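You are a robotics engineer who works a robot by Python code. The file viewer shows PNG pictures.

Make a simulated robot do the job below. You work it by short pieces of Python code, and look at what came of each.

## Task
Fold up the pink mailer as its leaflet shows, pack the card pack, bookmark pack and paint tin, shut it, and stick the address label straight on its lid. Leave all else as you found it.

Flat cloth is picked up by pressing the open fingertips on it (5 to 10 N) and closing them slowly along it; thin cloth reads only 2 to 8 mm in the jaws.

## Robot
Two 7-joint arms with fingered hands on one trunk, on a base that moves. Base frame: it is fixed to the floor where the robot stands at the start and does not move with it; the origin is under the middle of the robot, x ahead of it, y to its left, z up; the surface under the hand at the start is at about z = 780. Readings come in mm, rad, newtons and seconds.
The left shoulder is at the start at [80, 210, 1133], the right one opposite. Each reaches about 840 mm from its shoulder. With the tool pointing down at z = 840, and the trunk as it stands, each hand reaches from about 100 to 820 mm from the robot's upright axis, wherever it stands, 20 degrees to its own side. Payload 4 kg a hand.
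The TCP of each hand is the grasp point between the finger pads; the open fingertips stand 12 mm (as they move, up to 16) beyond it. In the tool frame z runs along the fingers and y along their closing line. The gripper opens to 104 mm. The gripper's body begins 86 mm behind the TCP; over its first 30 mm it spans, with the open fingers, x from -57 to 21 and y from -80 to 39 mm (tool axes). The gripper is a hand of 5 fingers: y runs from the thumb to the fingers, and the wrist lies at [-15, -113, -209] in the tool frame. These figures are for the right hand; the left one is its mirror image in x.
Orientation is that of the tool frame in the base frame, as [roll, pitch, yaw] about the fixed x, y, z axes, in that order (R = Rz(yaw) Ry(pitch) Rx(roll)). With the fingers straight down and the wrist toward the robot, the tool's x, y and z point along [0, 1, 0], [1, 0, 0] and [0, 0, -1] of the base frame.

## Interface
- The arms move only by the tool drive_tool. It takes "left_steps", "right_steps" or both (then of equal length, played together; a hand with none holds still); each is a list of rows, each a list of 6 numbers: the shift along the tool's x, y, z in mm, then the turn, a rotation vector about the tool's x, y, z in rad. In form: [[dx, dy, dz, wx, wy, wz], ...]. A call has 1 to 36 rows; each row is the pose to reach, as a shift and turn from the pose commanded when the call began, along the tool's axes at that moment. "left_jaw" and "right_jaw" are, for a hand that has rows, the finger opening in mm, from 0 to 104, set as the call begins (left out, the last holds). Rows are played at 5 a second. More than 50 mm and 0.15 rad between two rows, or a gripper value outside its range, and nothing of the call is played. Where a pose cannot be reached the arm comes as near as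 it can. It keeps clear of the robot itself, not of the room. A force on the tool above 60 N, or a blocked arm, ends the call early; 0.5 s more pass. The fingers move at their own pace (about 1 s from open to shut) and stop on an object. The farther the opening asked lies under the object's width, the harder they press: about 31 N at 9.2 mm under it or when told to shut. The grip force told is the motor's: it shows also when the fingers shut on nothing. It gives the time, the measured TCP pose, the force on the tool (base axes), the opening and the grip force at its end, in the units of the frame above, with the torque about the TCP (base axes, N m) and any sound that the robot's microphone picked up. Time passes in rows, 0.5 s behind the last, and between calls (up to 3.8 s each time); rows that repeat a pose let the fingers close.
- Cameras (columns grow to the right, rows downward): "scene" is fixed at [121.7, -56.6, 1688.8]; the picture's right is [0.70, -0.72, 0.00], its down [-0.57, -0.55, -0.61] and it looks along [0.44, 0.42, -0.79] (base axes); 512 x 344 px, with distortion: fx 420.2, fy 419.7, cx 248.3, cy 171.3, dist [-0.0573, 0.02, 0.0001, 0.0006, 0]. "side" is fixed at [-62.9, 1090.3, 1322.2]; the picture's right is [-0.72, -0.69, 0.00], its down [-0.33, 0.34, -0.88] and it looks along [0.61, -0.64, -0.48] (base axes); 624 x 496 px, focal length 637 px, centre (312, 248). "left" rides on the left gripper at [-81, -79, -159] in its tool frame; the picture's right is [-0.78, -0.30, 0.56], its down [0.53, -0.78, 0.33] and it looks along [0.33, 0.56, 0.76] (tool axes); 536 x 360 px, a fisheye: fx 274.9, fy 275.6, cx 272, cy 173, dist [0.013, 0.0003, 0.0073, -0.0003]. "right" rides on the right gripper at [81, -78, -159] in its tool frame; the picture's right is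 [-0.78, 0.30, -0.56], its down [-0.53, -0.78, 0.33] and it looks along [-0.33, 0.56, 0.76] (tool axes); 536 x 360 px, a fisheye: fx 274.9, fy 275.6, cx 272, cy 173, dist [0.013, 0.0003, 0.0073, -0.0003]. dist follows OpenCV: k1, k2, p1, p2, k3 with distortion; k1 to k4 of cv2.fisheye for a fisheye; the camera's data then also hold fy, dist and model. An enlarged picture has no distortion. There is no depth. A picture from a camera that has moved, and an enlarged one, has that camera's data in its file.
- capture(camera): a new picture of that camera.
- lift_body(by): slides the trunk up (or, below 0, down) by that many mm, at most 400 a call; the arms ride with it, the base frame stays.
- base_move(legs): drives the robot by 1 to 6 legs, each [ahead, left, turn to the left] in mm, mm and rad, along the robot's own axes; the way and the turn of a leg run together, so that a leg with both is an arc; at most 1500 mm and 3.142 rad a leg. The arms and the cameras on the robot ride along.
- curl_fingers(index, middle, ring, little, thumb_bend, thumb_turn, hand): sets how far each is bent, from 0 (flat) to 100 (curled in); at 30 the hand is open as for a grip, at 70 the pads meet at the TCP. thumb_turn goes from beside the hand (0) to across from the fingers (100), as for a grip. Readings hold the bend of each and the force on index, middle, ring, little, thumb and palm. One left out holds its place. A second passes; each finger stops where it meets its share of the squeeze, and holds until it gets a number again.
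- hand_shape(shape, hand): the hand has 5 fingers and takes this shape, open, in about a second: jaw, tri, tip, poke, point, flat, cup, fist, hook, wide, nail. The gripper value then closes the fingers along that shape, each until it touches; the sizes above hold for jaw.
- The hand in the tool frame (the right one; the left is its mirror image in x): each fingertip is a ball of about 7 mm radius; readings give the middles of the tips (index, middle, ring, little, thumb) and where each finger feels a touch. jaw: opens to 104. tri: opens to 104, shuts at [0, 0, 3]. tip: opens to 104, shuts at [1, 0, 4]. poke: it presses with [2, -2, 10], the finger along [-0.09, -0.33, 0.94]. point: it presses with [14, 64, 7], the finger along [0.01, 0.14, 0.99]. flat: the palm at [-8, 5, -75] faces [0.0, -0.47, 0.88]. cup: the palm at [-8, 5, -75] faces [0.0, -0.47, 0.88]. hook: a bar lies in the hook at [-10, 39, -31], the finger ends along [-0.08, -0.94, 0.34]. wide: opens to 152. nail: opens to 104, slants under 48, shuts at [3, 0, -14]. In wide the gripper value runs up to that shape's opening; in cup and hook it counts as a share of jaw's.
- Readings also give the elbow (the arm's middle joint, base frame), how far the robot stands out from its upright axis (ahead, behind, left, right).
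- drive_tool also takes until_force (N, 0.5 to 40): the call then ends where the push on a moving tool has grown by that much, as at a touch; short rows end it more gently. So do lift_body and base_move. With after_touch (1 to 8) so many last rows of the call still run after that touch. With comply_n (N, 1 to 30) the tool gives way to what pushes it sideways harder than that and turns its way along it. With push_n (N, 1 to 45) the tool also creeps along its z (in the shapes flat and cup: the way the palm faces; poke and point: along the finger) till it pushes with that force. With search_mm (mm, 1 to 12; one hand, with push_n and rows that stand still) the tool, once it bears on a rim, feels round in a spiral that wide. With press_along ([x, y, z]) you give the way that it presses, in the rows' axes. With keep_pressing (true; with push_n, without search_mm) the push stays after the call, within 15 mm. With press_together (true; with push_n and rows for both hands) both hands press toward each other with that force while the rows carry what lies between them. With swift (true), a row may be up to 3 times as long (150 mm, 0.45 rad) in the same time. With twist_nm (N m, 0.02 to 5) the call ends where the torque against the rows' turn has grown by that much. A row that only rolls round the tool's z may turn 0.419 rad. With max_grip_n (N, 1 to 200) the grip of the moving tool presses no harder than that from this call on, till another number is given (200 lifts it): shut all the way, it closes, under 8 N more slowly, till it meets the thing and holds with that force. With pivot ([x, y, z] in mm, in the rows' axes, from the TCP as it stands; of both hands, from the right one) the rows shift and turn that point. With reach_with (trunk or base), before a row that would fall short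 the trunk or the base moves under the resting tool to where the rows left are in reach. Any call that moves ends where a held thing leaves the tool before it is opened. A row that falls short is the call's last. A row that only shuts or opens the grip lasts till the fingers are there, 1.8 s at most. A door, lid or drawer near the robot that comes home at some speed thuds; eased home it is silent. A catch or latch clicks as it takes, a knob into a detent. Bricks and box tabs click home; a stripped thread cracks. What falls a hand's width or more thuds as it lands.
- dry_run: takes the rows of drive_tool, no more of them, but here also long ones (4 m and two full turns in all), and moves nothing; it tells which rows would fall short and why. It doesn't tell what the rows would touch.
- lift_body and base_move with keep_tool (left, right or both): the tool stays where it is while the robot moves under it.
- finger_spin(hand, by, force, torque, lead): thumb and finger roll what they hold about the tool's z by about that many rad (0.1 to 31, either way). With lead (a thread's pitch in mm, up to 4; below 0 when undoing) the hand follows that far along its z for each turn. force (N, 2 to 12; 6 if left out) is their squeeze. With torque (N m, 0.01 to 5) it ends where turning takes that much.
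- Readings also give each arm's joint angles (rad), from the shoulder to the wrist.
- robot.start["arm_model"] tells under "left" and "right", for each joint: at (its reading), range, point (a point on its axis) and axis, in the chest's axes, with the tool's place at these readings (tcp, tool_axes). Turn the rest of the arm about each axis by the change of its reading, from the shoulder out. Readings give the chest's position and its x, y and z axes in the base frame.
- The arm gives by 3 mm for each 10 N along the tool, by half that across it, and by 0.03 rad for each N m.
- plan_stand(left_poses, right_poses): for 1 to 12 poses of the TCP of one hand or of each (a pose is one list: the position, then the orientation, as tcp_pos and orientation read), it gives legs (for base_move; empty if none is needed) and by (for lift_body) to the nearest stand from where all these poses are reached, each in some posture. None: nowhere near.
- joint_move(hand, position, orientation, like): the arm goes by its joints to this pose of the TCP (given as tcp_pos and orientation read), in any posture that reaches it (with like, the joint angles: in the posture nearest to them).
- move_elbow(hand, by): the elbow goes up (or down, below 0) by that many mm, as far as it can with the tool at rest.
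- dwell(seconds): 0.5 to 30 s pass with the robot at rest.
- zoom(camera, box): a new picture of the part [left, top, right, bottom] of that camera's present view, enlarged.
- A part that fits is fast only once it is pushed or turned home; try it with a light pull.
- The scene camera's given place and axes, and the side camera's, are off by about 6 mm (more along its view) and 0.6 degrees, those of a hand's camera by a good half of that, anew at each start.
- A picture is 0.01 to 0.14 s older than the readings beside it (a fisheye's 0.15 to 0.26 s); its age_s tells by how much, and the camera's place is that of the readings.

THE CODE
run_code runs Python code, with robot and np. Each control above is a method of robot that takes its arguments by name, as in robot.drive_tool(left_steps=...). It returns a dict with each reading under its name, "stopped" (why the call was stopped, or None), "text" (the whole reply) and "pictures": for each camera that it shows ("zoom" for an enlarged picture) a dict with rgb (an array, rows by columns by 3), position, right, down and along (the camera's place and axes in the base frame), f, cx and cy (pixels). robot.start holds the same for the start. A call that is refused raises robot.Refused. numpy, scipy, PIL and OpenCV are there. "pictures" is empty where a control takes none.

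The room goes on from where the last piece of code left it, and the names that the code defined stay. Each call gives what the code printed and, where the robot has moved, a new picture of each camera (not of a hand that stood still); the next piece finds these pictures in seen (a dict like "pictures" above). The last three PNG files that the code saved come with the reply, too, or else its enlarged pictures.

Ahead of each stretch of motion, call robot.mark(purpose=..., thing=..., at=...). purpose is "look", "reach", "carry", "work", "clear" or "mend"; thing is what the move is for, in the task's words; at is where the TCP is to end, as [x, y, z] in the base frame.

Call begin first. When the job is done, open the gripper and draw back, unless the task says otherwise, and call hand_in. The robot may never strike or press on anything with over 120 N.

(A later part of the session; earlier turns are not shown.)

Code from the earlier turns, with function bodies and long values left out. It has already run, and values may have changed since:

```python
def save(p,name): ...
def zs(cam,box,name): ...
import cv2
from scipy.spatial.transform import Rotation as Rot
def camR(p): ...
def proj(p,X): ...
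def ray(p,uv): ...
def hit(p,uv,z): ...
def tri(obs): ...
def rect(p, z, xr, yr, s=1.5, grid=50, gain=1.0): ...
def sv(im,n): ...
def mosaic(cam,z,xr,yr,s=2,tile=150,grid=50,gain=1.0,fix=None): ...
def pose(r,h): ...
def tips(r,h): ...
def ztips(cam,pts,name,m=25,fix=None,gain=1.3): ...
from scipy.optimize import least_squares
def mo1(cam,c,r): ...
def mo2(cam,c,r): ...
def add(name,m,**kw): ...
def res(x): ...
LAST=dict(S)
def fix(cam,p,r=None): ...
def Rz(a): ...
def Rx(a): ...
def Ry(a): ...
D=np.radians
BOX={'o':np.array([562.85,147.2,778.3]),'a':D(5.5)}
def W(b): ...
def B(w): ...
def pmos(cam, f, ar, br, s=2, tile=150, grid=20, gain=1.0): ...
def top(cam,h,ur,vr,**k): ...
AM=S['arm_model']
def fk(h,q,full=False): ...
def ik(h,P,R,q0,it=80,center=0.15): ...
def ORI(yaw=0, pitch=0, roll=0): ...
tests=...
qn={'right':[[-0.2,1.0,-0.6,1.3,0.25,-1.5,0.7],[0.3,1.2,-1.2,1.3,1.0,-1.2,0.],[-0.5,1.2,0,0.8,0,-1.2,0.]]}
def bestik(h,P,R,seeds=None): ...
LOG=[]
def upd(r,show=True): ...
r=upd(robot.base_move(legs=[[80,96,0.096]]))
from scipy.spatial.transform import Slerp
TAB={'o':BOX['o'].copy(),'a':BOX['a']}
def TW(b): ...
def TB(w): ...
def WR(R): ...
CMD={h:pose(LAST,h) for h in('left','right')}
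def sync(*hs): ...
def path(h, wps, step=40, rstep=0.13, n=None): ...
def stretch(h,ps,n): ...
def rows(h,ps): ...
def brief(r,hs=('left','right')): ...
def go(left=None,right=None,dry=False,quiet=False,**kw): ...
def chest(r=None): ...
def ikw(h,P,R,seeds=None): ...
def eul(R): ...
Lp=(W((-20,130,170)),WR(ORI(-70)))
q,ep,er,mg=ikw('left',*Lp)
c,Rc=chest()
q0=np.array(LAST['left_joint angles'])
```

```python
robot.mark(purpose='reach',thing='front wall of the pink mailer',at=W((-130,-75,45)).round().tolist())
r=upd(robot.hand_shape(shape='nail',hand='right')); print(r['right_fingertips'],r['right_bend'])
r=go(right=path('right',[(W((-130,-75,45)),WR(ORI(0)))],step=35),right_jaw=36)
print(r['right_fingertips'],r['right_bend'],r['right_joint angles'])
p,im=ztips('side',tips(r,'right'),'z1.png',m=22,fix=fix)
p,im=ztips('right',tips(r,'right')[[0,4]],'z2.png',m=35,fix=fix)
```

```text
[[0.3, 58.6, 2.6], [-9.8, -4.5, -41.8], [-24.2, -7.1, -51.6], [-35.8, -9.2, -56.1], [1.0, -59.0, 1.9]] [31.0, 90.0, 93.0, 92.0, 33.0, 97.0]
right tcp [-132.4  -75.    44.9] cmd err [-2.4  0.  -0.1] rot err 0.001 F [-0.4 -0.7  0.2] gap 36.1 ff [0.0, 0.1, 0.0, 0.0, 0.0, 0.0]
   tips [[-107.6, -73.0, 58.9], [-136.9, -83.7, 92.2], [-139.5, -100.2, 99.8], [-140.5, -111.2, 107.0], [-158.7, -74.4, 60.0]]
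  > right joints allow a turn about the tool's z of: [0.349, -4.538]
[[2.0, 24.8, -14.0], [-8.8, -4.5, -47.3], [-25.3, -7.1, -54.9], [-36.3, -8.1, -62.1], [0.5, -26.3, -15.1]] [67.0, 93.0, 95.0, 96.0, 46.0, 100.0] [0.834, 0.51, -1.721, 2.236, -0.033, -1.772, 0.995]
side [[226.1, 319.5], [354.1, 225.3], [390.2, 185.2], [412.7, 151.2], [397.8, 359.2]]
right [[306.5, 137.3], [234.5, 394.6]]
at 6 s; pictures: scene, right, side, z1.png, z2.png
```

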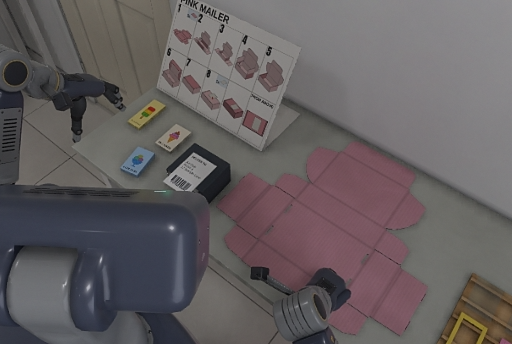

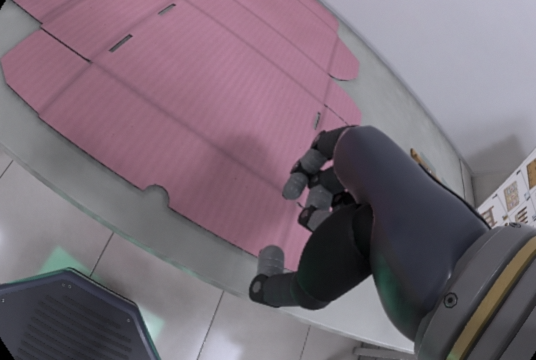

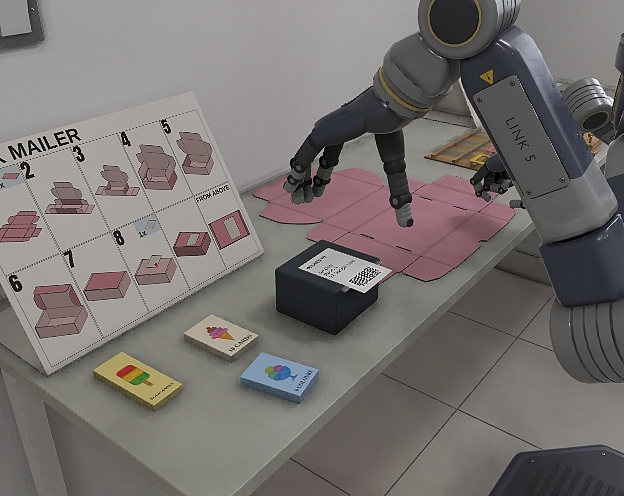

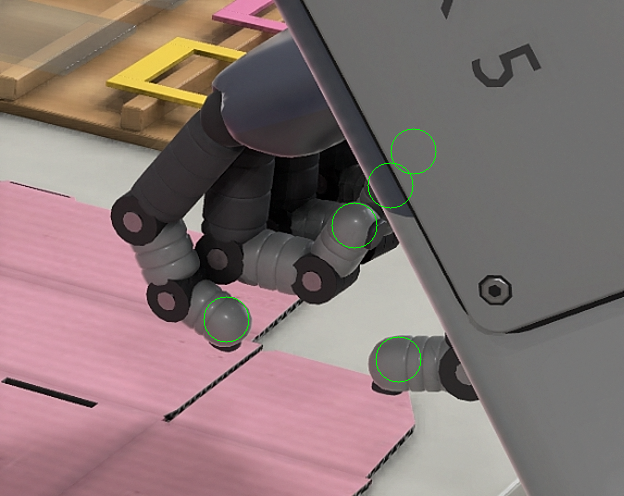

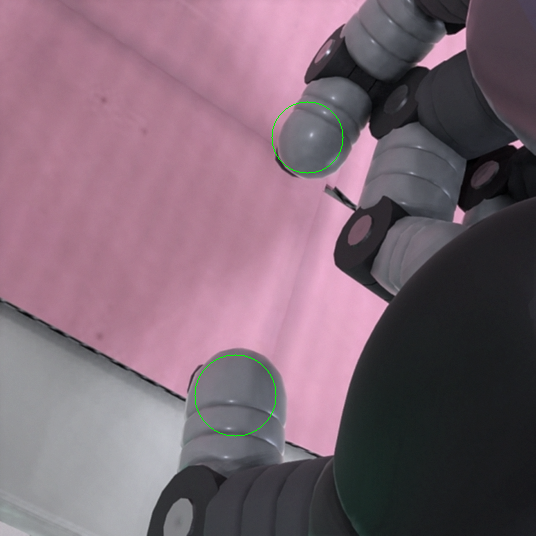

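```python
T=tips(LAST,'right')
pa,a=ztips('side',T[[0]],None,m=14,fix=fix,gain=1.5)
pb,b=ztips('side',T[[4]],None,m=14,fix=fix,gain=1.5)
sv(np.hstack([a,b]),'z1.png')
ps_=fix('side',p_side) if False else None
pS,_=ztips('side',T,None,m=22,fix=fix); pS=fix('side',pS)
pR,im=ztips('right',T[[0,4]],'z2.png',m=70,fix=fix); pR=fix('right',pR)
def toTool(h,X,r=None):
    p,R=pose(r or LAST,h); return (np.asarray(X)-p)@R
def hitplane(p,uv,P,n):
    o,v=ray(p,uv); return o+v*((P-o)@n)/(v@n)
pt,Rt=pose(LAST,'right')
for nm,uv,xo in [('idx PIP',(132,222),11),('idx DIP',(166,301),10),('idx nail',(226,347),2),('th nail',(385,391),0.5),('th IP',(462,370),11),('mid PIP',(216,259),0),('mid DIP',(311,280),0)]:
    print(nm,toTool('right',hitplane(pS,uv,pt+Rt[:,0]*xo,Rt[:,0])).round(1))
```

```text
side [[333.4, 279.3]]
side [[322.2, 264.7]]
side [[226.1, 319.5], [354.1, 225.3], [390.2, 185.2], [412.7, 151.2], [397.8, 359.2]]
right [[290.1, 172.4], [244.9, 333.9]]
idx PIP [ 11.   53.3 -40.1]
idx DIP [ 10.   40.4 -18.4]
idx nail [ 2.  23.7 -5.6]
th nail [  0.5 -24.1  -4.6]
th IP [ 11.  -48.3 -21.7]
mid PIP [ -0.   31.1 -30.6]
mid DIP [ -0.    2.3 -31.7]
at 6 s; pictures: z1.png, z2.png
```

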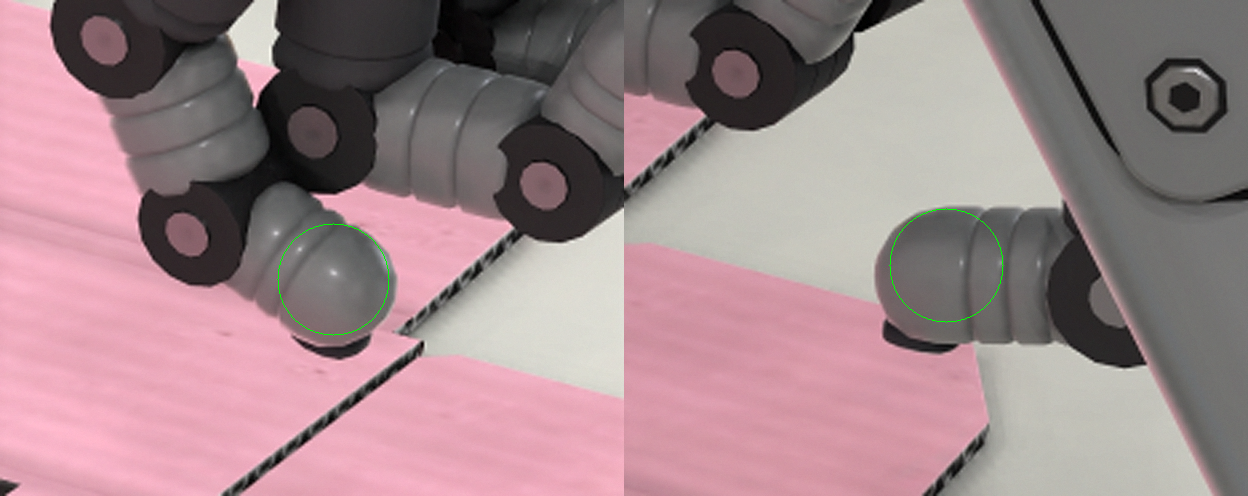

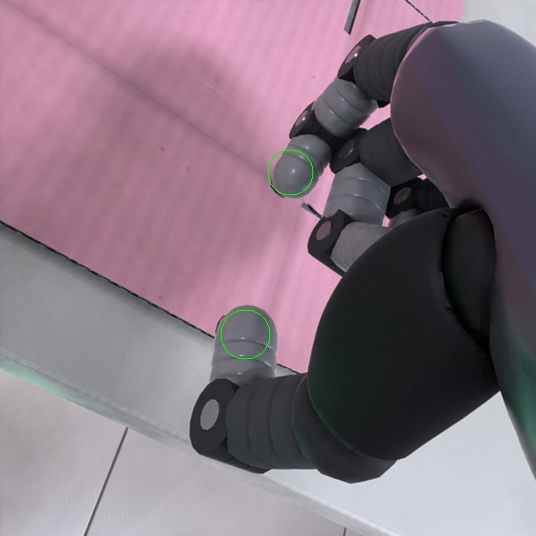

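```python
Lp=(W((0,140,170)),WR(ORI(-70)))
q,ep,er,mg=ikw('left',*Lp); print(q.round(2),mg)
robot.mark(purpose='reach',thing='base panel of the pink mailer',at=W((25,70,15)).round().tolist())
try:
    r=upd(robot.joint_move(hand='left',position=Lp[0].tolist(),orientation=eul(Lp[1]),like=q.tolist()))
    CMD['left']=Lp; brief(r); print(r['left_joint angles'],r['clock'],r['chest position'])
except robot.Refused as e: print('refused',e)
```

```text
[ 0.86  1.32 -1.23  1.6   1.66 -1.35 -0.54] 0.6545918226530743
refused it found no way there; nothing moved
at 6 s; pictures: scene, side
```

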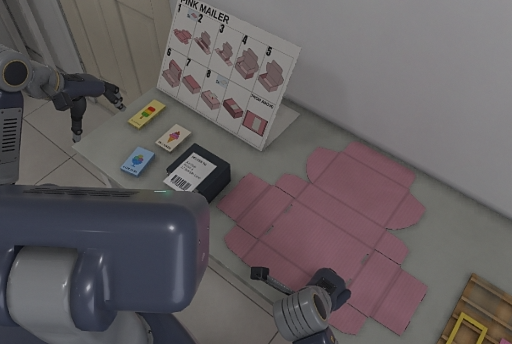

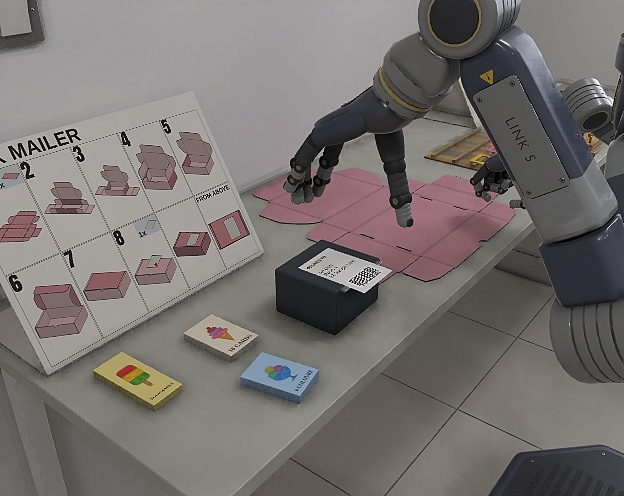

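```python
c,Rc=chest(); q0=np.array(LAST['left_joint angles']); rg=np.array(AM['left']['range'])
def jpath(h,qa,qb,n=17):
    out=[]
    for t in np.linspace(0,1,n):
        p,R,pts,_=fk(h,qa+(qb-qa)*t,True); out.append((TB(c+Rc@p),Rz(-TAB['a'])@Rc@R,TB(c+pts@Rc.T)))
    return out
def jcost(q):
    o=jpath('left',q0,q,11); P=np.array([a[0] for a in o]); d=P[-1]-P[0]; t=np.clip((P-P[0])@d/(d@d),0,1)
    dev=np.linalg.norm(P-P[0]-t[:,None]*d,axis=1); low=min(P[0,2],P[-1,2])
    Rt=o[-1][1]
    return np.r_[np.maximum(dev-160,0)/5,np.maximum(low-25-P[:,2],0)/3,np.maximum(110-P[:,2],0)/3,np.maximum(150-P[:,1],0)/5,(P[-1]-[-30,200,150])/40,Rot.from_matrix(Rt.T@ORI(-60)).as_rotvec()*4,max(0,0.4-q[1])*30]
best=[]
for seed in ([0.86,1.32,-1.23,1.6,1.66,-1.35,-0.54],[-0.3,0.7,0,1.6,0.5,-1.7,0.3],[-0.8,0.5,0.8,1.8,0.5,-1.7,0.3],[0.3,0.6,-0.5,1.6,1,-1.7,0.]):
    s=least_squares(jcost,seed,bounds=(rg[:,0]+.12,rg[:,1]-.12)); best.append((s.cost,s.x)); print(round(s.cost,2),s.x.round(2))
qb=min(best,key=lambda a:a[0])[1]
for P,R,pts in jpath('left',q0,qb,9): print(P.round(),'z',R[:,2].round(2),'y',R[:,1].round(2),'elbow',pts[3].round(),'wrist',pts[5].round())
```

```text
465.84 [ 1.75  1.02 -1.3   2.45  1.8  -1.89 -0.55]
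5.24 [-1.75  0.39  2.21  2.41  0.58 -1.43 -1.35]
5.24 [-1.75  0.39  2.21  2.41  0.58 -1.43 -1.35]
465.84 [ 1.75  1.02 -1.3   2.45  1.8  -1.89 -0.55]
[-179.  471.  262.] z [ 0.  0. -1.] y [ 1. -0.  0.] elbow [-459.  473.  220.] wrist [-293.  486.  471.]
[-157.  451.  216.] z [ 0.05  0.02 -1.  ] y [ 0.99 -0.12  0.05] elbow [-446.  444.  172.] wrist [-279.  477.  419.]
[-136.  421.  176.] z [ 0.12  0.03 -0.99] y [ 0.96 -0.24  0.11] elbow [-435.  406.  129.] wrist [-266.  457.  373.]
[-117.  383.  145.] z [ 0.19  0.04 -0.98] y [ 0.92 -0.35  0.17] elbow [-427.  359.   96.] wrist [-257.  429.  333.]
[-102.  341.  124.] z [ 0.27  0.05 -0.96] y [ 0.87 -0.44  0.22] elbow [-423.  308.   72.] wrist [-251.  395.  302.]
[-90. 296. 112.] z [ 0.36  0.05 -0.93] y [ 0.81 -0.52  0.28] elbow [-423.  252.   58.] wrist [-249.  358.  279.]
[-83. 253. 110.] z [ 0.44  0.05 -0.9 ] y [ 0.74 -0.58  0.33] elbow [-428.  195.   55.] wrist [-252.  320.  265.]
[-80. 213. 117.] z [ 0.52  0.06 -0.85] y [ 0.68 -0.63  0.37] elbow [-437.  140.   64.] wrist [-258.  283.  259.]
[-82. 180. 130.] z [ 0.59  0.08 -0.81] y [ 0.63 -0.66  0.4 ] elbow [-449.   87.   83.] wrist [-269.  250.  260.]
at 6 s; pictures: none, as the robot has not moved
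```

```python
def jcost(q):
    o=jpath('left',q0,q,11); P=np.array([a[0] for a in o]); d=P[-1]-P[0]; t=np.clip((P-P[0])@d/(d@d),0,1)
    E=np.array([a[2][3] for a in o])
    dev=np.linalg.norm(P-P[0]-t[:,None]*d,axis=1); low=min(P[0,2],P[-1,2])
    Rt=o[-1][1]
    return np.r_[np.maximum(dev-170,0)/5,np.maximum(low-35-P[:,2],0)/3,np.maximum(110-P[:,2],0)/3,np.maximum(150-P[:,1],0)/5,np.maximum(195-E[:,1],0)/3,(P[-1]-[-30,200,150])/60,Rot.from_matrix(Rt.T@ORI(-60)).as_rotvec()*3]
for q1min,q2min in [(-1.0,0.15),(-0.5,0.2),(0.0,0.25),(0.3,0.3)]:
    lo=rg[:,0]+.12; lo[0]=q1min; lo[1]=q2min; best=[]
    for seed in ([0.5,0.5,0,1.9,0.5,-1.5,-0.5],[0.4,0.4,-0.5,2.2,1,-1.3,0.]):
        s=least_squares(jcost,seed,bounds=(lo,rg[:,1]-.12)); best.append((s.cost,s.x))
    cst,qb=min(best,key=lambda a:a[0]); print(round(cst,1),qb.round(2))
    for P,R,pts in jpath('left',q0,qb,6): print('  ',P.round(),'z',R[:,2].round(2),'y',R[:,1].round(2),'elbow',pts[3].round(),'wrist',pts[5].round())
```

```text
30.9 [-0.02  0.15  2.08  2.15  1.4  -1.89 -1.26]
   [-179.  471.  262.] z [ 0.  0. -1.] y [ 1. -0.  0.] elbow [-459.  473.  220.] wrist [-293.  486.  471.]
   [-245.  481.  189.] z [ 0.02 -0.08 -1.  ] y [1.   0.03 0.01] elbow [-514.  409.  156.] wrist [-362.  511.  395.]
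   [-286.  464.  137.] z [ 0.13 -0.13 -0.98] y [0.99 0.05 0.12] elbow [-530.  327.  105.] wrist [-426.  501.  327.]
   [-297.  443.  111.] z [ 0.3  -0.1  -0.95] y [0.95 0.09 0.3 ] elbow [-501.  250.   71.] wrist [-470.  470.  274.]
   [-288.  439.  114.] z [ 0.5   0.04 -0.87] y [0.86 0.11 0.5 ] elbow [-437.  199.   56.] wrist [-491.  432.  238.]
   [-278.  460.  146.] z [ 0.63  0.3  -0.72] y [0.73 0.08 0.68] elbow [-357.  190.   60.] wrist [-496.  402.  222.]
48.2 [-0.02  0.2   2.45  2.45  1.79 -1.89  2.88]
   [-179.  471.  262.] z [ 0.  0. -1.] y [ 1. -0.  0.] elbow [-459.  473.  220.] wrist [-293.  486.  471.]
   [-226.  445.  227.] z [ 0.23 -0.5  -0.84] y [ 0.82  0.56 -0.11] elbow [-512.  407.  153.] wrist [-376.  495.  406.]
   [-249.  425.  228.] z [ 0.66 -0.63 -0.41] y [ 0.46  0.77 -0.45] elbow [-524.  323.  101.] wrist [-448.  469.  353.]
   [-266.  424.  250.] z [ 0.94 -0.34  0.08] y [ 0.27  0.56 -0.79] elbow [-490.  246.   67.] wrist [-496.  420.  313.]
   [-290.  436.  281.] z [0.88 0.18 0.45] y [ 0.42  0.19 -0.89] elbow [-421.  198.   55.] wrist [-517.  363.  287.]
   [-323.  447.  315.] z [0.54 0.62 0.58] y [ 0.76 -0.05 -0.65] elbow [-337.  194.   64.] wrist [-516.  311.  275.]
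50.2 [ 0.02  0.25  2.45  2.45  1.83 -1.89  2.88]
   [-179.  471.  262.] z [ 0.  0. -1.] y [ 1. -0.  0.] elbow [-459.  473.  220.] wrist [-293.  486.  471.]
   [-228.  444.  227.] z [ 0.24 -0.51 -0.83] y [ 0.82  0.56 -0.11] elbow [-513.  404.  151.] wrist [-379.  496.  404.]
   [-251.  424.  228.] z [ 0.67 -0.64 -0.39] y [ 0.46  0.76 -0.45] elbow [-522.  317.   98.] wrist [-452.  468.  348.]
   [-268.  423.  253.] z [ 0.94 -0.32  0.12] y [ 0.29  0.55 -0.78] elbow [-484.  239.   65.] wrist [-501.  417.  307.]
   [-294.  435.  288.] z [0.85 0.19 0.5 ] y [ 0.46  0.19 -0.87] elbow [-409.  195.   55.] wrist [-520.  359.  281.]
   [-330.  445.  326.] z [0.48 0.61 0.63] y [ 0.8  -0.02 -0.6 ] elbow [-322.  198.   68.] wrist [-516.  307.  270.]
56.5 [ 0.3   0.3   2.43  2.45  1.93 -1.89  2.88]
   [-179.  471.  262.] z [ 0.  0. -1.] y [ 1. -0.  0.] elbow [-459.  473.  220.] wrist [-293.  486.  471.]
   [-240.  448.  226.] z [ 0.27 -0.51 -0.82] y [ 0.8   0.59 -0.11] elbow [-523.  397.  149.] wrist [-394.  498.  401.]
   [-271.  430.  231.] z [ 0.73 -0.59 -0.35] y [ 0.42  0.78 -0.45] elbow [-530.  301.   95.] wrist [-479.  463.  343.]
   [-297.  431.  262.] z [ 0.96 -0.22  0.19] y [ 0.28  0.57 -0.77] elbow [-480.  223.   63.] wrist [-530.  400.  301.]
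   [-335.  441.  303.] z [0.77 0.3  0.57] y [ 0.5   0.29 -0.82] elbow [-394.  195.   55.] wrist [-546.  333.  275.]
   [-383.  444.  347.] z [0.31 0.63 0.71] y [ 0.83  0.19 -0.53] elbow [-309.  226.   73.] wrist [-534.  278.  266.]
at 6 s; pictures: none, as the robot has not moved
```

```python
def dryl(h,wps):
    ps=path(h,wps,step=48,rstep=.148); r=robot.dry_run(**{h+'_steps':rows(h,ps)}); print(len(ps),r['text'].split('\n')[0][:260]); return r
H=(W((25,70,15)),WR(ORI(-70)))
for via in [[((-90,296,112),(-35,20))],[((-130,400,150),(-15,15)),((-80,213,117),(-45,30))],[((-150,300,120),(0,25)),((-60,200,110),(-30,25))],[((-50,400,150),(20,20)),((-30,220,120),(0,20))],[((-200,250,120),(-30,20))]]:
    dryl('left',[(W(p),WR(ORI(*o))) for p,o in via]+[(W((25,70,50)),WR(ORI(-70))),H])
```

```text
13 left hand would fall short: row 10, 11, 12, 13 (row 10: joint 1 at its end (1 is at the shoulder); short by 39.0 mm and 0.105 rad; another posture of the arm reaches the last pose; with reach_with the robot looks for a place from which the rows are in reach)
14 left hand would fall short: row 11, 12, 13, 14 (row 11: joint 1 at its end (1 is at the shoulder); short by 26.0 mm and 0.087 rad; another posture of the arm reaches the last pose; with reach_with the robot looks for a place from which the rows are in reach)
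16 every row is in reach
18 left hand would fall short: row 11, 12, 13, 14, 15, 16, 17, 18 (row 11: joint 1 at its end (1 is at the shoulder); short by 10.0 mm and 0.07 rad; another posture of the arm reaches the last pose; with reach_with the robot looks for a place from which the rows 
14 every row is in reach
at 6 s; pictures: scene, side
```

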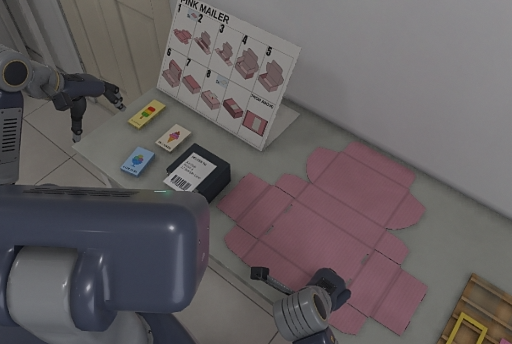

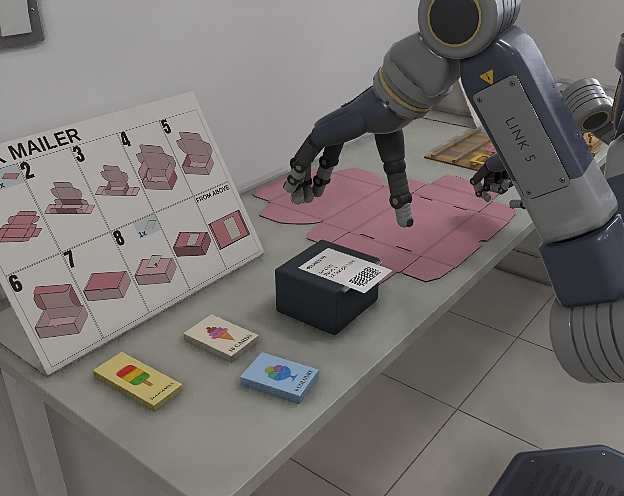

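```python
wps=[(W((-150,300,120)),WR(ORI(0,25))),(W((-60,200,110)),WR(ORI(-30,25))),(W((25,70,50)),WR(ORI(-70))),(W((25,70,26)),WR(ORI(-70)))]
ps=path('left',wps,step=48,rstep=.148)
r=robot.dry_run(left_steps=rows('left',ps)); print(r['text'].split('\n')[0])
if 'every row' in r['text']:
    r=go(left=ps,left_jaw=50); print(r['left_joint angles'],r['left_fingertips'],r['clock'],B(r['left_elbow']),r['chest position'])
```

```text
every row is in reach
left tcp [23.9 69.3 26.8] cmd err [-1.1 -0.7  0.8] rot err 0.007 F [ 0.5 -0.   0.1] gap 49.6 ff [0.1, 0.0, 0.0, 0.0, 0.0, 0.0]
   tips [[28.9, 37.4, 23.0], [45.0, 43.5, 23.8], [60.7, 46.6, 27.0], [76.9, 51.3, 39.3], [13.5, 100.7, 23.3]]
  > left joints allow a turn about the tool's z of: [2.269, -4.014]
[-0.421, 0.625, 0.524, 1.442, 0.323, -1.777, -1.175] [[-6.1, 31.7, 3.8], [11.1, 31.4, 3.1], [26.9, 33.8, 0.0], [43.8, 34.9, -12.2], [0.8, -33.1, 3.5]] 10.5 [-266.52769588  134.06274587  101.3       ] [77.4, 98.6, 1132.0]
at 10 s; pictures: scene, left, side
```

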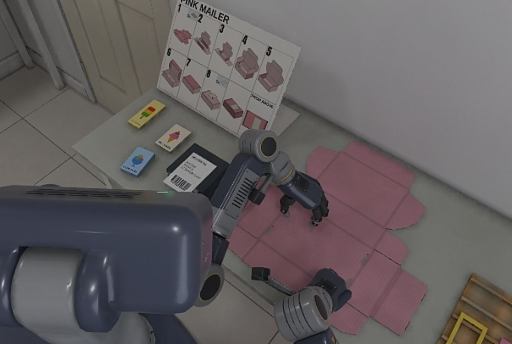

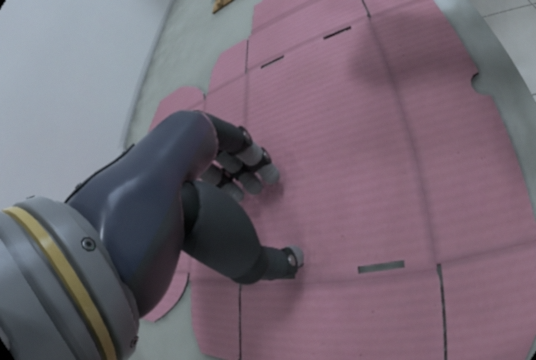

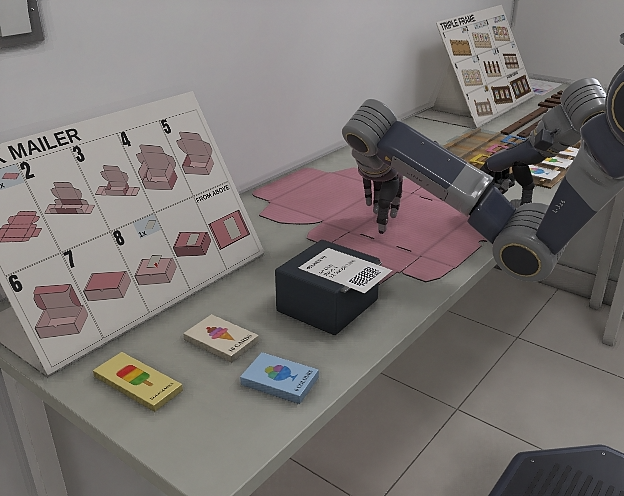

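```python
robot.mark(purpose='work',thing='base panel of the pink mailer (hold down)',at=W((25,70,13)).round().tolist())
r=go(left=path('left',[(W((25,70,8)),WR(ORI(-70)))],step=2.5),until_force=4)
NT=np.array([0.5,-21.5,-4.0])  # front edge of the thumb nail, right tool frame (nail shape, opening 36)
def at(pt,R,off): # box-frame point that the tool-frame offset is to reach
    return (W(np.asarray(pt,float)-R@off),WR(R))
Rs=ORI(0,6)
robot.mark(purpose='reach',thing='front wall of the pink mailer',at=at((-150,-70,0),Rs,NT)[0].round().tolist())
r=go(right=path('right',[at((-151,-70,9),Rs,NT)],step=15))
r=go(right=path('right',[at((-151,-70,-5),Rs,NT)],step=1.5),until_force=2)
def tp(h,off,r=None):
    p,R=pose(r or LAST,h); return B(p+R@np.asarray(off))
print('nail',tp('right',NT))
```

```text
STOPPED: stopped in row 7 (left hand): the force on the tool changed by as much as was asked; the commanded pose now lies on the row's line, as far along as the tool got
left tcp [23.6 69.1 16. ] cmd err [-1.4 -0.9  8. ] rot err 0.007 F [-0.3  0.3 -0.1] gap 50.5 ff [0.1, 0.0, 0.0, 0.0, 0.1, 0.0]
   tips [[28.6, 37.2, 12.2], [44.7, 43.3, 13.0], [60.3, 46.3, 16.2], [76.5, 51.0, 28.5], [13.2, 100.5, 12.5]]
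  > left joints allow a turn about the tool's z of: [2.269, -4.014]
  > stopped in row 7 (left hand): the force on the tool changed by as much as was asked; the commanded pose now lies on the row's line, as far along as the tool got
right tcp [-129.7  -71.     6.9] cmd err [-0.5 -0.5 -0.4] rot err 0.003 F [-0.  -0.1  0. ] gap 36.1 ff [0.0, 0.0, 0.1, 0.1, 0.0, 0.0]
   tips [[-106.4, -69.0, 23.4], [-139.0, -79.9, 53.5], [-142.3, -96.4, 60.7], [-144.0, -107.4, 67.8], [-157.4, -70.6, 19.2]]
  > right joints allow a turn about the tool's z of: [0.698, -1.396]
STOPPED: stopped in row 9 (right hand): the force on the tool changed by as much as was asked; the commanded pose now lies on the row's line, as far along as the tool got
right tcp [-129.5  -69.3   -2.5] cmd err [-0.3  1.2  4.2] rot err 0.002 F [ 0.6 -0.2  2.1] gap 36.1 ff [0.1, 0.0, 0.0, 0.0, 1.3, 0.0]
   tips [[-106.3, -67.3, 14.0], [-138.8, -78.1, 44.1], [-142.2, -94.6, 51.4], [-143.9, -105.6, 58.4], [-157.2, -68.9, 9.8]]
  > right joints allow a turn about the tool's z of: [2.618, -1.571]
  > stopped in row 9 (right hand): the force on the tool changed by as much as was asked; the commanded pose now lies on the row's line, as far along as the tool got
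nail [-151.28845158  -68.85629518   -0.74470429]
at 16 s; pictures: scene, right, left, side
```

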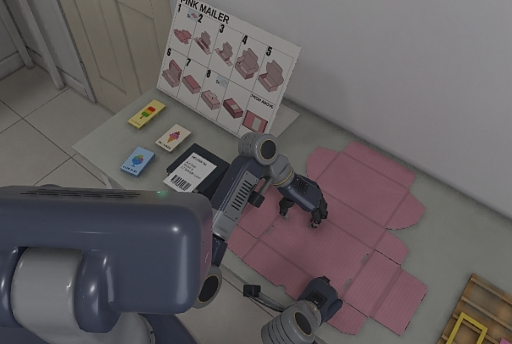

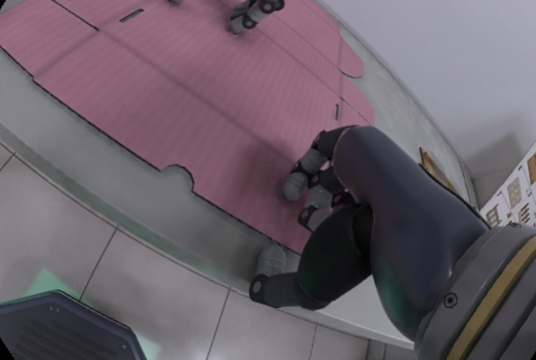

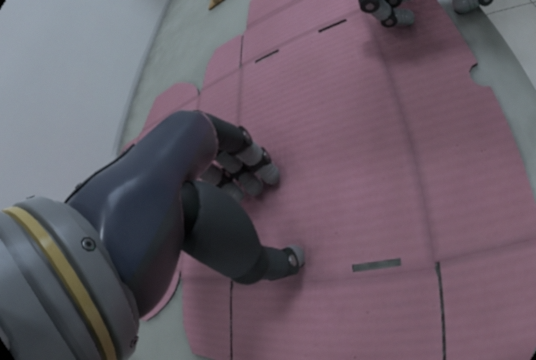

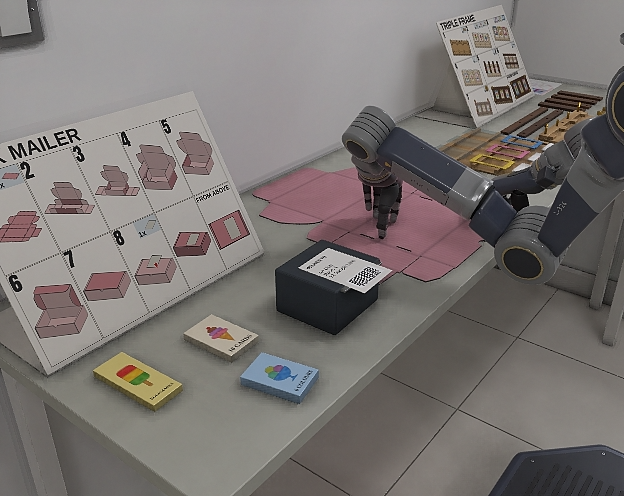

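```python
robot.mark(purpose='work',thing='base panel of the pink mailer (hold down)',at=W((24,69,13)).round().tolist())
r=go(left=[CMD['left']]*4,push_n=6,keep_pressing=True)
robot.mark(purpose='work',thing='front wall of the pink mailer',at=at((-139,-69,-1),Rs,NT)[0].round().tolist())
r=go(right=path('right',[at((-139,-69,-1.0),Rs,NT)],step=2))
brief(r,['left']); print('nail',tp('right',NT))
def zp(cam,bp,m,name=None,gain=1.3,marks=()):
    base=fix(cam,robot.capture(camera=cam)['pictures'][cam]); X=W(bp)
    uv=proj(base,X); k=m*base['f']/np.linalg.norm(X-base['position'])
    Hh,Ww=base['rgb'].shape[:2]
    p=fix(cam,robot.zoom(camera=cam,box=[int(max(uv[0]-k*1.3,0)),int(max(uv[1]-k,0)),int(min(uv[0]+k*1.3,Ww)),int(min(uv[1]+k,Hh))])['pictures']['zoom'])
    im=np.clip(p['rgb'].astype(float)*gain,0,255).astype(np.uint8).copy()
    for mk in marks:
        u=proj(p,W(mk)); cv2.drawMarker(im,(int(round(u[0])),int(round(u[1]))),(0,255,0),cv2.MARKER_CROSS,7,1)
    if name: sv(im,name)
    p['im']=im
    return p
zp('left',(-140,-69,5),30,'z1.png'); zp('right',(-142,-62,3),25,'z2.png');
```

```text
left tcp [23.8 68.8 15.8] cmd err [ 0.2 -0.2 -0.2] rot err 0.001 F [-0.2  0.6  6.8] gap 50.5 ff [2.5, 0.1, 0.1, 0.0, 4.6, 0.0]
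   tips [[28.8, 37.0, 12.0], [44.9, 43.1, 12.8], [60.5, 46.2, 16.0], [76.7, 50.9, 28.4], [13.3, 100.3, 12.3]]
  > left joints allow a turn about the tool's z of: [2.269, -4.014]
right tcp [-119.2  -71.3   -2.5] cmd err [-2.  -1.8  0.2] rot err 0.003 F [-1.9 -0.1  1.8] gap 35.9 ff [0.0, 0.1, 0.1, 0.0, 2.6, 0.1]
   tips [[-96.0, -69.3, 14.0], [-128.6, -80.2, 44.1], [-131.9, -96.7, 51.3], [-133.6, -107.7, 58.4], [-148.0, -70.4, 10.3]]
  > right joints allow a turn about the tool's z of: [0.524, -1.396]
left tcp [23.9 68.5 15.6] cmd err [ 0.2 -0.3 -0.2] rot err 0.002 F [0.7 0.2 6.4] gap 50.8 ff [0.0, 0.0, 0.0, 0.0, 5.9, 0.0]
   tips [[29.9, 35.2, 12.3], [45.0, 42.8, 12.7], [60.7, 45.8, 15.9], [76.9, 50.5, 28.2], [13.5, 99.9, 12.1]]
  > right joints allow a turn about the tool's z of: [0.524, -1.396]
nail [-141.03217299  -70.85024275   -0.74420517]
at 19 s; pictures: scene, right, side, z1.png, z2.png
```

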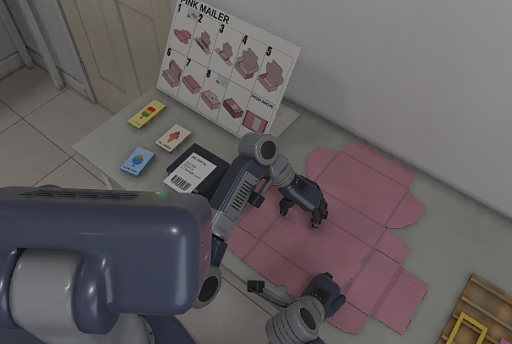

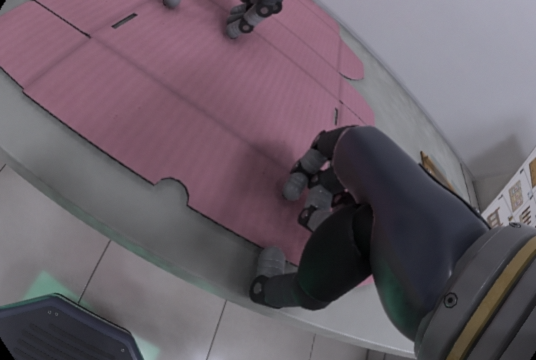

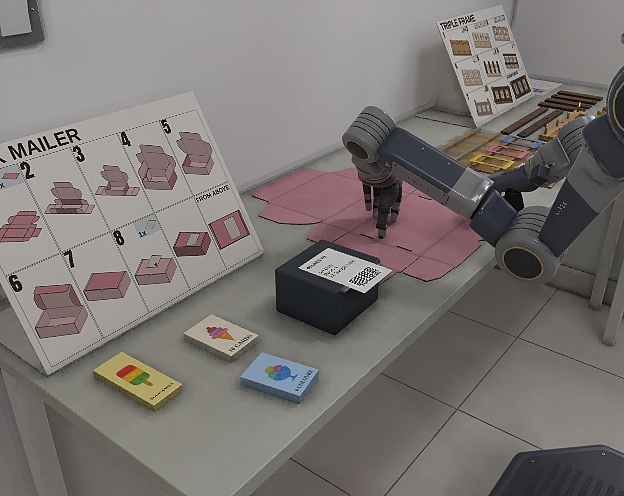

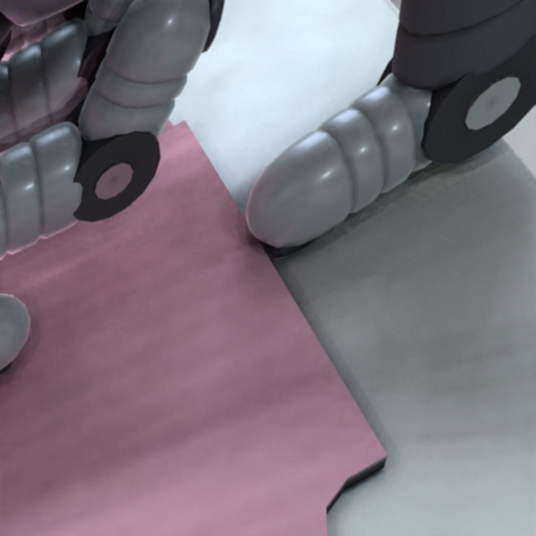

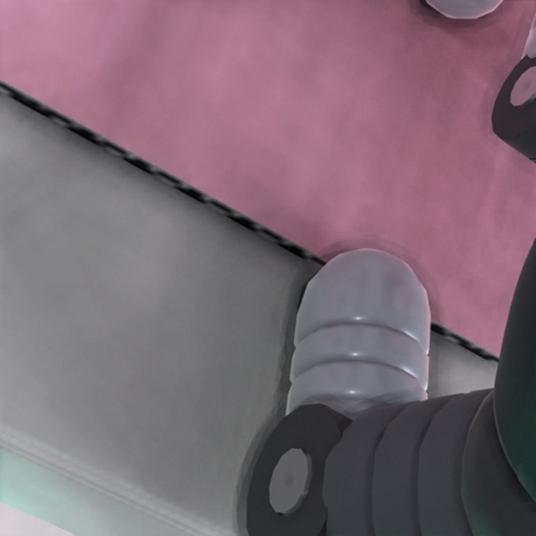

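```python
def mir(P): return [(u,-v) for u,v in P]
ear=[(78,113.7),(78,180),(82,184),(125,184),(138,160),(141,113.7)]
dust=[(146,105.7),(149,118),(158,130),(172,143),(190,155),(208,165),(261,165),(282,105.7)]
PAN={ # name: parent, point on hinge, axis (positive = folds up), outline
 'base':(None,None,None,[(-74.5,-117),(-74.5,117),(74.5,117),(74.5,-117)]),
 'F':('base',(-74.5,0),(0,1,0),[(-74.5,-113.7),(-142.7,-113.7),(-142.7,-11),(-135,-8),(-132,0),(-135,8),(-142.7,11),(-142.7,113.7),(-74.5,113.7)]),
 'K':('base',(74.5,0),(0,-1,0),[(74.5,-113.7),(143,-113.7),(143,113.7),(74.5,113.7)]),
 'lid':('K',(143,0),(0,-1,0),[(143,-105.7),(288.7,-105.7),(288.7,105.7),(143,105.7)]),
 'tuck':('lid',(288.7,0),(0,-1,0),[(288.7,-100.5),(332,-100.5),(346,-94.6),(352,-80),(352,80),(346,94.6),(332,100.5),(288.7,100.5)])}
for s,n in((1,'L'),(-1,'R')):
    m=(lambda P:P) if s>0 else mir
    PAN['eK'+n]=('K',(0,113.7*s),(s,0,0),m(ear)); PAN['eF'+n]=('F',(0,113.7*s),(s,0,0),m([(-u,v) for u,v in ear]))
    PAN['d'+n]=('lid',(0,105.7*s),(s,0,0),m(dust))
    PAN['o'+n]=('base',(0,117*s),(s,0,0),m([(-76,117),(-76,185.7),(76,185.7),(76,117)]))
    PAN['s'+n]=('o'+n,(0,185.7*s),(s,0,0),m([(-72,185.7),(-72,192.3),(72,192.3),(72,185.7)]))
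    PAN['i'+n]=('s'+n,(0,192.3*s),(s,0,0),m([(-72,192.3),(-69,259),(69,259),(72,192.3)]))
ANG={k:0. for k in PAN}
def PT_(n,A=None):
    A=A or ANG; par,h,ax,_=PAN[n]
    if par is None: return np.eye(3),np.zeros(3)
    Rp,tq=PT_(par,A); R=Rot.from_rotvec(np.array(ax,float)*D(A[n])).as_matrix(); h=np.array([h[0],h[1],1.4])
    return Rp@R, Rp@(h-R@h)+tq
def PP(n,u,v,w=2.8,A=None):
    R,t=PT_(n,A); return R@np.array([u,v,w])+t
def draw(p,im,A=None,only=None,col=(0,255,0),w=2.8):
    for n in (only or PAN):
        P=np.array([PP(n,u,v,w,A) for u,v in PAN[n][3]]); P=np.vstack([P,P[:1]])
        Q=np.vstack([np.linspace(a,b,8) for a,b in zip(P[:-1],P[1:])]); uv=proj(p,W(Q))
        if np.abs(uv).max()<2e4: cv2.polylines(im,[np.round(uv*8).astype(np.int32)],False,col,1,cv2.LINE_AA,3)
    if not only or 'base' in only:
        for su in(1,-1):
            for s in(1,-1):
                uv=proj(p,W([(24*su,110.2*s,2.8),(55*su,110.2*s,2.8)]))
                if np.abs(uv).max()<2e4: cv2.polylines(im,[np.round(uv*8).astype(np.int32)],False,(255,255,0),1,cv2.LINE_AA,3)
    return im
V={}
def view(cam,bp,m,name=None,gain=None,ov=True,**k):
    p=zp(cam,bp,m,None,gain or {'scene':1.7,'side':1.4}.get(cam,1.15)); V[cam]=p
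    im=draw(p,p['im'].copy(),**k) if ov else p['im']
    if name: sv(im,name)
    return im
sv(top('scene',2.8,(-200,380),(-290,290),s=2,gain=1.6),'z1.png')
```

```text
at 19 s; pictures: z1.png
```

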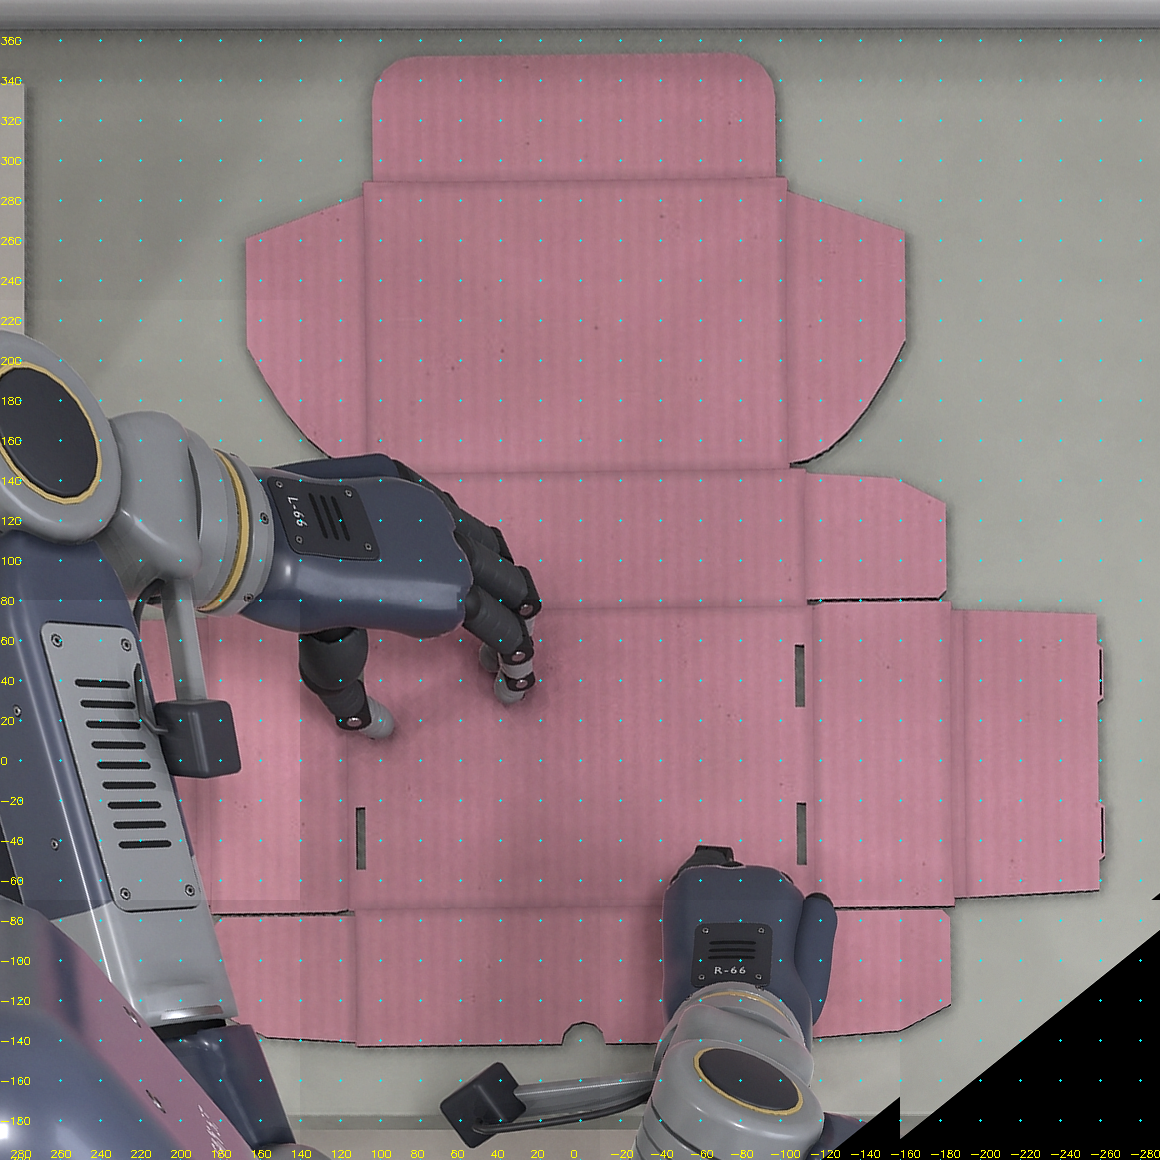

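```python
def setbox(du,dv,da):
    BOX['o']=W((du,dv,0)); BOX['a']+=D(da)
setbox(1.3,0,0.6)
robot.mark(purpose='work',thing='base panel of the pink mailer (hold down)',at=np.round(LAST['left_tcp_pos']).tolist())
r=upd(robot.drive_tool(left_steps=[[0,0,0,0.02,0,0],[0,0,0,0.035,0,0],[0,0,0,0.035,0,0],[0,0,0,0.035,0,0]],pivot=[0.8,-33,12],push_n=8,keep_pressing=True)); sync('left'); brief(r,['left'])
print('nail',tp('right',NT), 'cmd',B(CMD['right'][0]+CMD['right'][1]@NT))
Rs_w=CMD['right'][1]; Rs=Rz(-BOX['a'])@Rs_w
robot.mark(purpose='work',thing='front wall of the pink mailer',at=at((-137,-69,8),Rs,NT)[0].round().tolist())
r=go(right=path('right',[at((-138.5,-69,-0.8),Rs,NT),at((-137.5,-69,3),Rs,NT),at((-137,-69,9),Rs,NT)],step=2))
brief(r,['left']); print('nail',tp('right',NT))
view('left',(-135,-69,5),35,'z1.png'); view('right',(-142,-50,3),40,'z2.png');
```

```text
left tcp [24.9 68.7 16.5] cmd err [0. 0. 0.] rot err 0.000 F [-0.3 -2.1  6.5] gap 50.5 ff [4.3, 0.1, 0.0, 0.0, 0.0, 0.0]
   tips [[29.5, 36.3, 12.2], [45.8, 42.8, 12.8], [61.5, 45.7, 15.9], [77.8, 50.0, 28.2], [14.7, 100.3, 13.8]]
  > left joints allow a turn about the tool's z of: [2.269, -4.014]
nail [-143.09992065  -69.65415137   -1.0660044 ] cmd [-141.01486037  -67.52702537   -1.        ]
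right tcp [-116.2  -71.8    6.6] cmd err [-1.  -2.1 -0.7] rot err 0.002 F [ 0.2 -0.3 -0.9] gap 36.0 ff [0.0, 0.0, 0.0, 0.0, 0.1, 0.1]
   tips [[-93.0, -70.0, 23.1], [-125.7, -80.5, 53.2], [-129.2, -97.0, 60.4], [-131.1, -108.0, 67.5], [-143.3, -70.9, 18.7]]
  > right joints allow a turn about the tool's z of: [0.698, -1.396]
left tcp [26.1 68.6 18.1] cmd err [ 1.2 -0.1  1.6] rot err 0.006 F [2.1 0.8 8.5] gap 50.3 ff [7.9, 0.1, 0.1, 0.1, 0.0, 0.0]
   tips [[30.8, 36.2, 13.8], [47.1, 42.8, 14.4], [62.7, 45.7, 17.6], [79.0, 50.0, 30.0], [15.8, 100.1, 15.4]]
  > right joints allow a turn about the tool's z of: [0.698, -1.396]
nail [-138.02500101  -71.10162869    8.3339956 ]
at 22 s; pictures: scene, right, side, z1.png, z2.png
```

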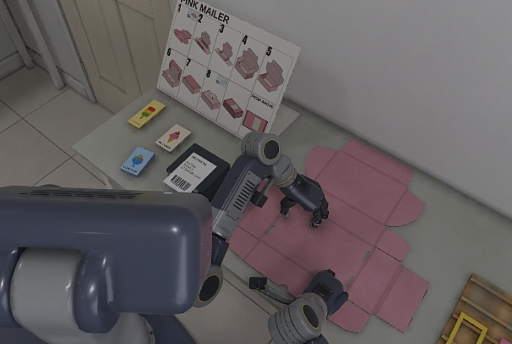

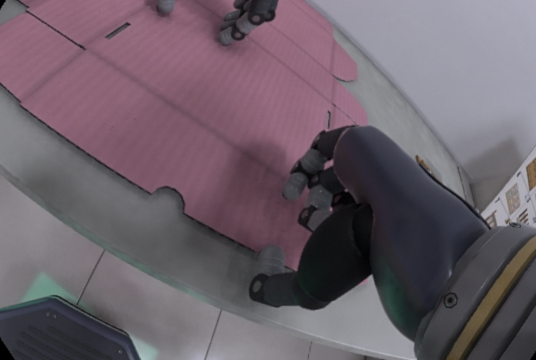

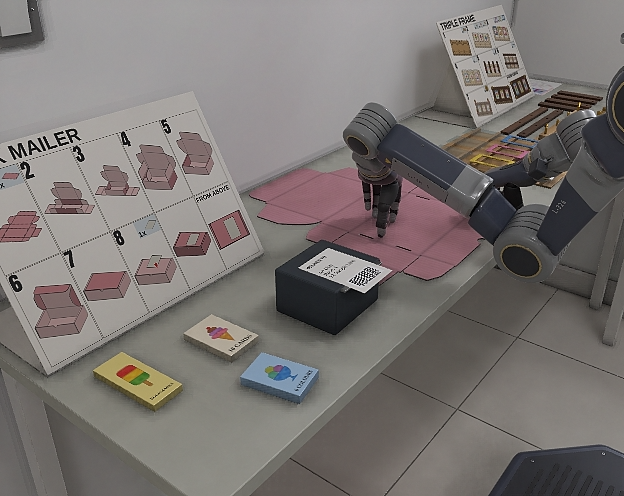

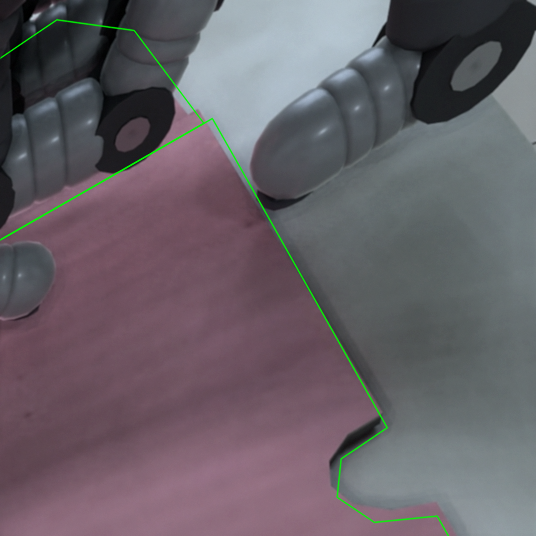

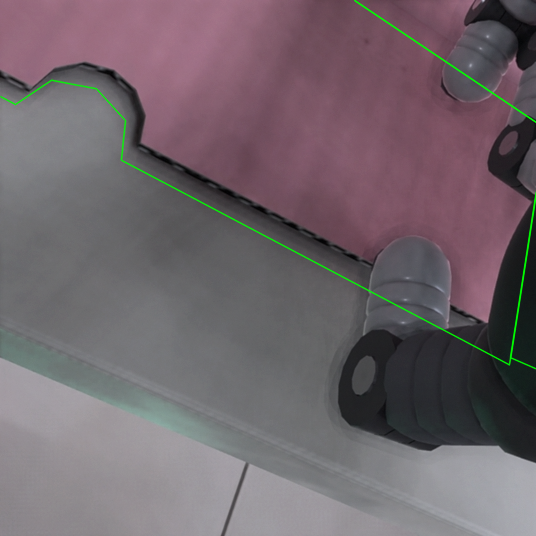

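```python
sv(top('scene',2.8,(-200,380),(-290,290),s=2,gain=1.6),'z1.png')
view('side',(-120,110,5),70,'z2.png'); view('side',(-120,110,5),70,'z3.png',ov=False);
```

```text
at 22 s; pictures: z1.png, z2.png, z3.png
```

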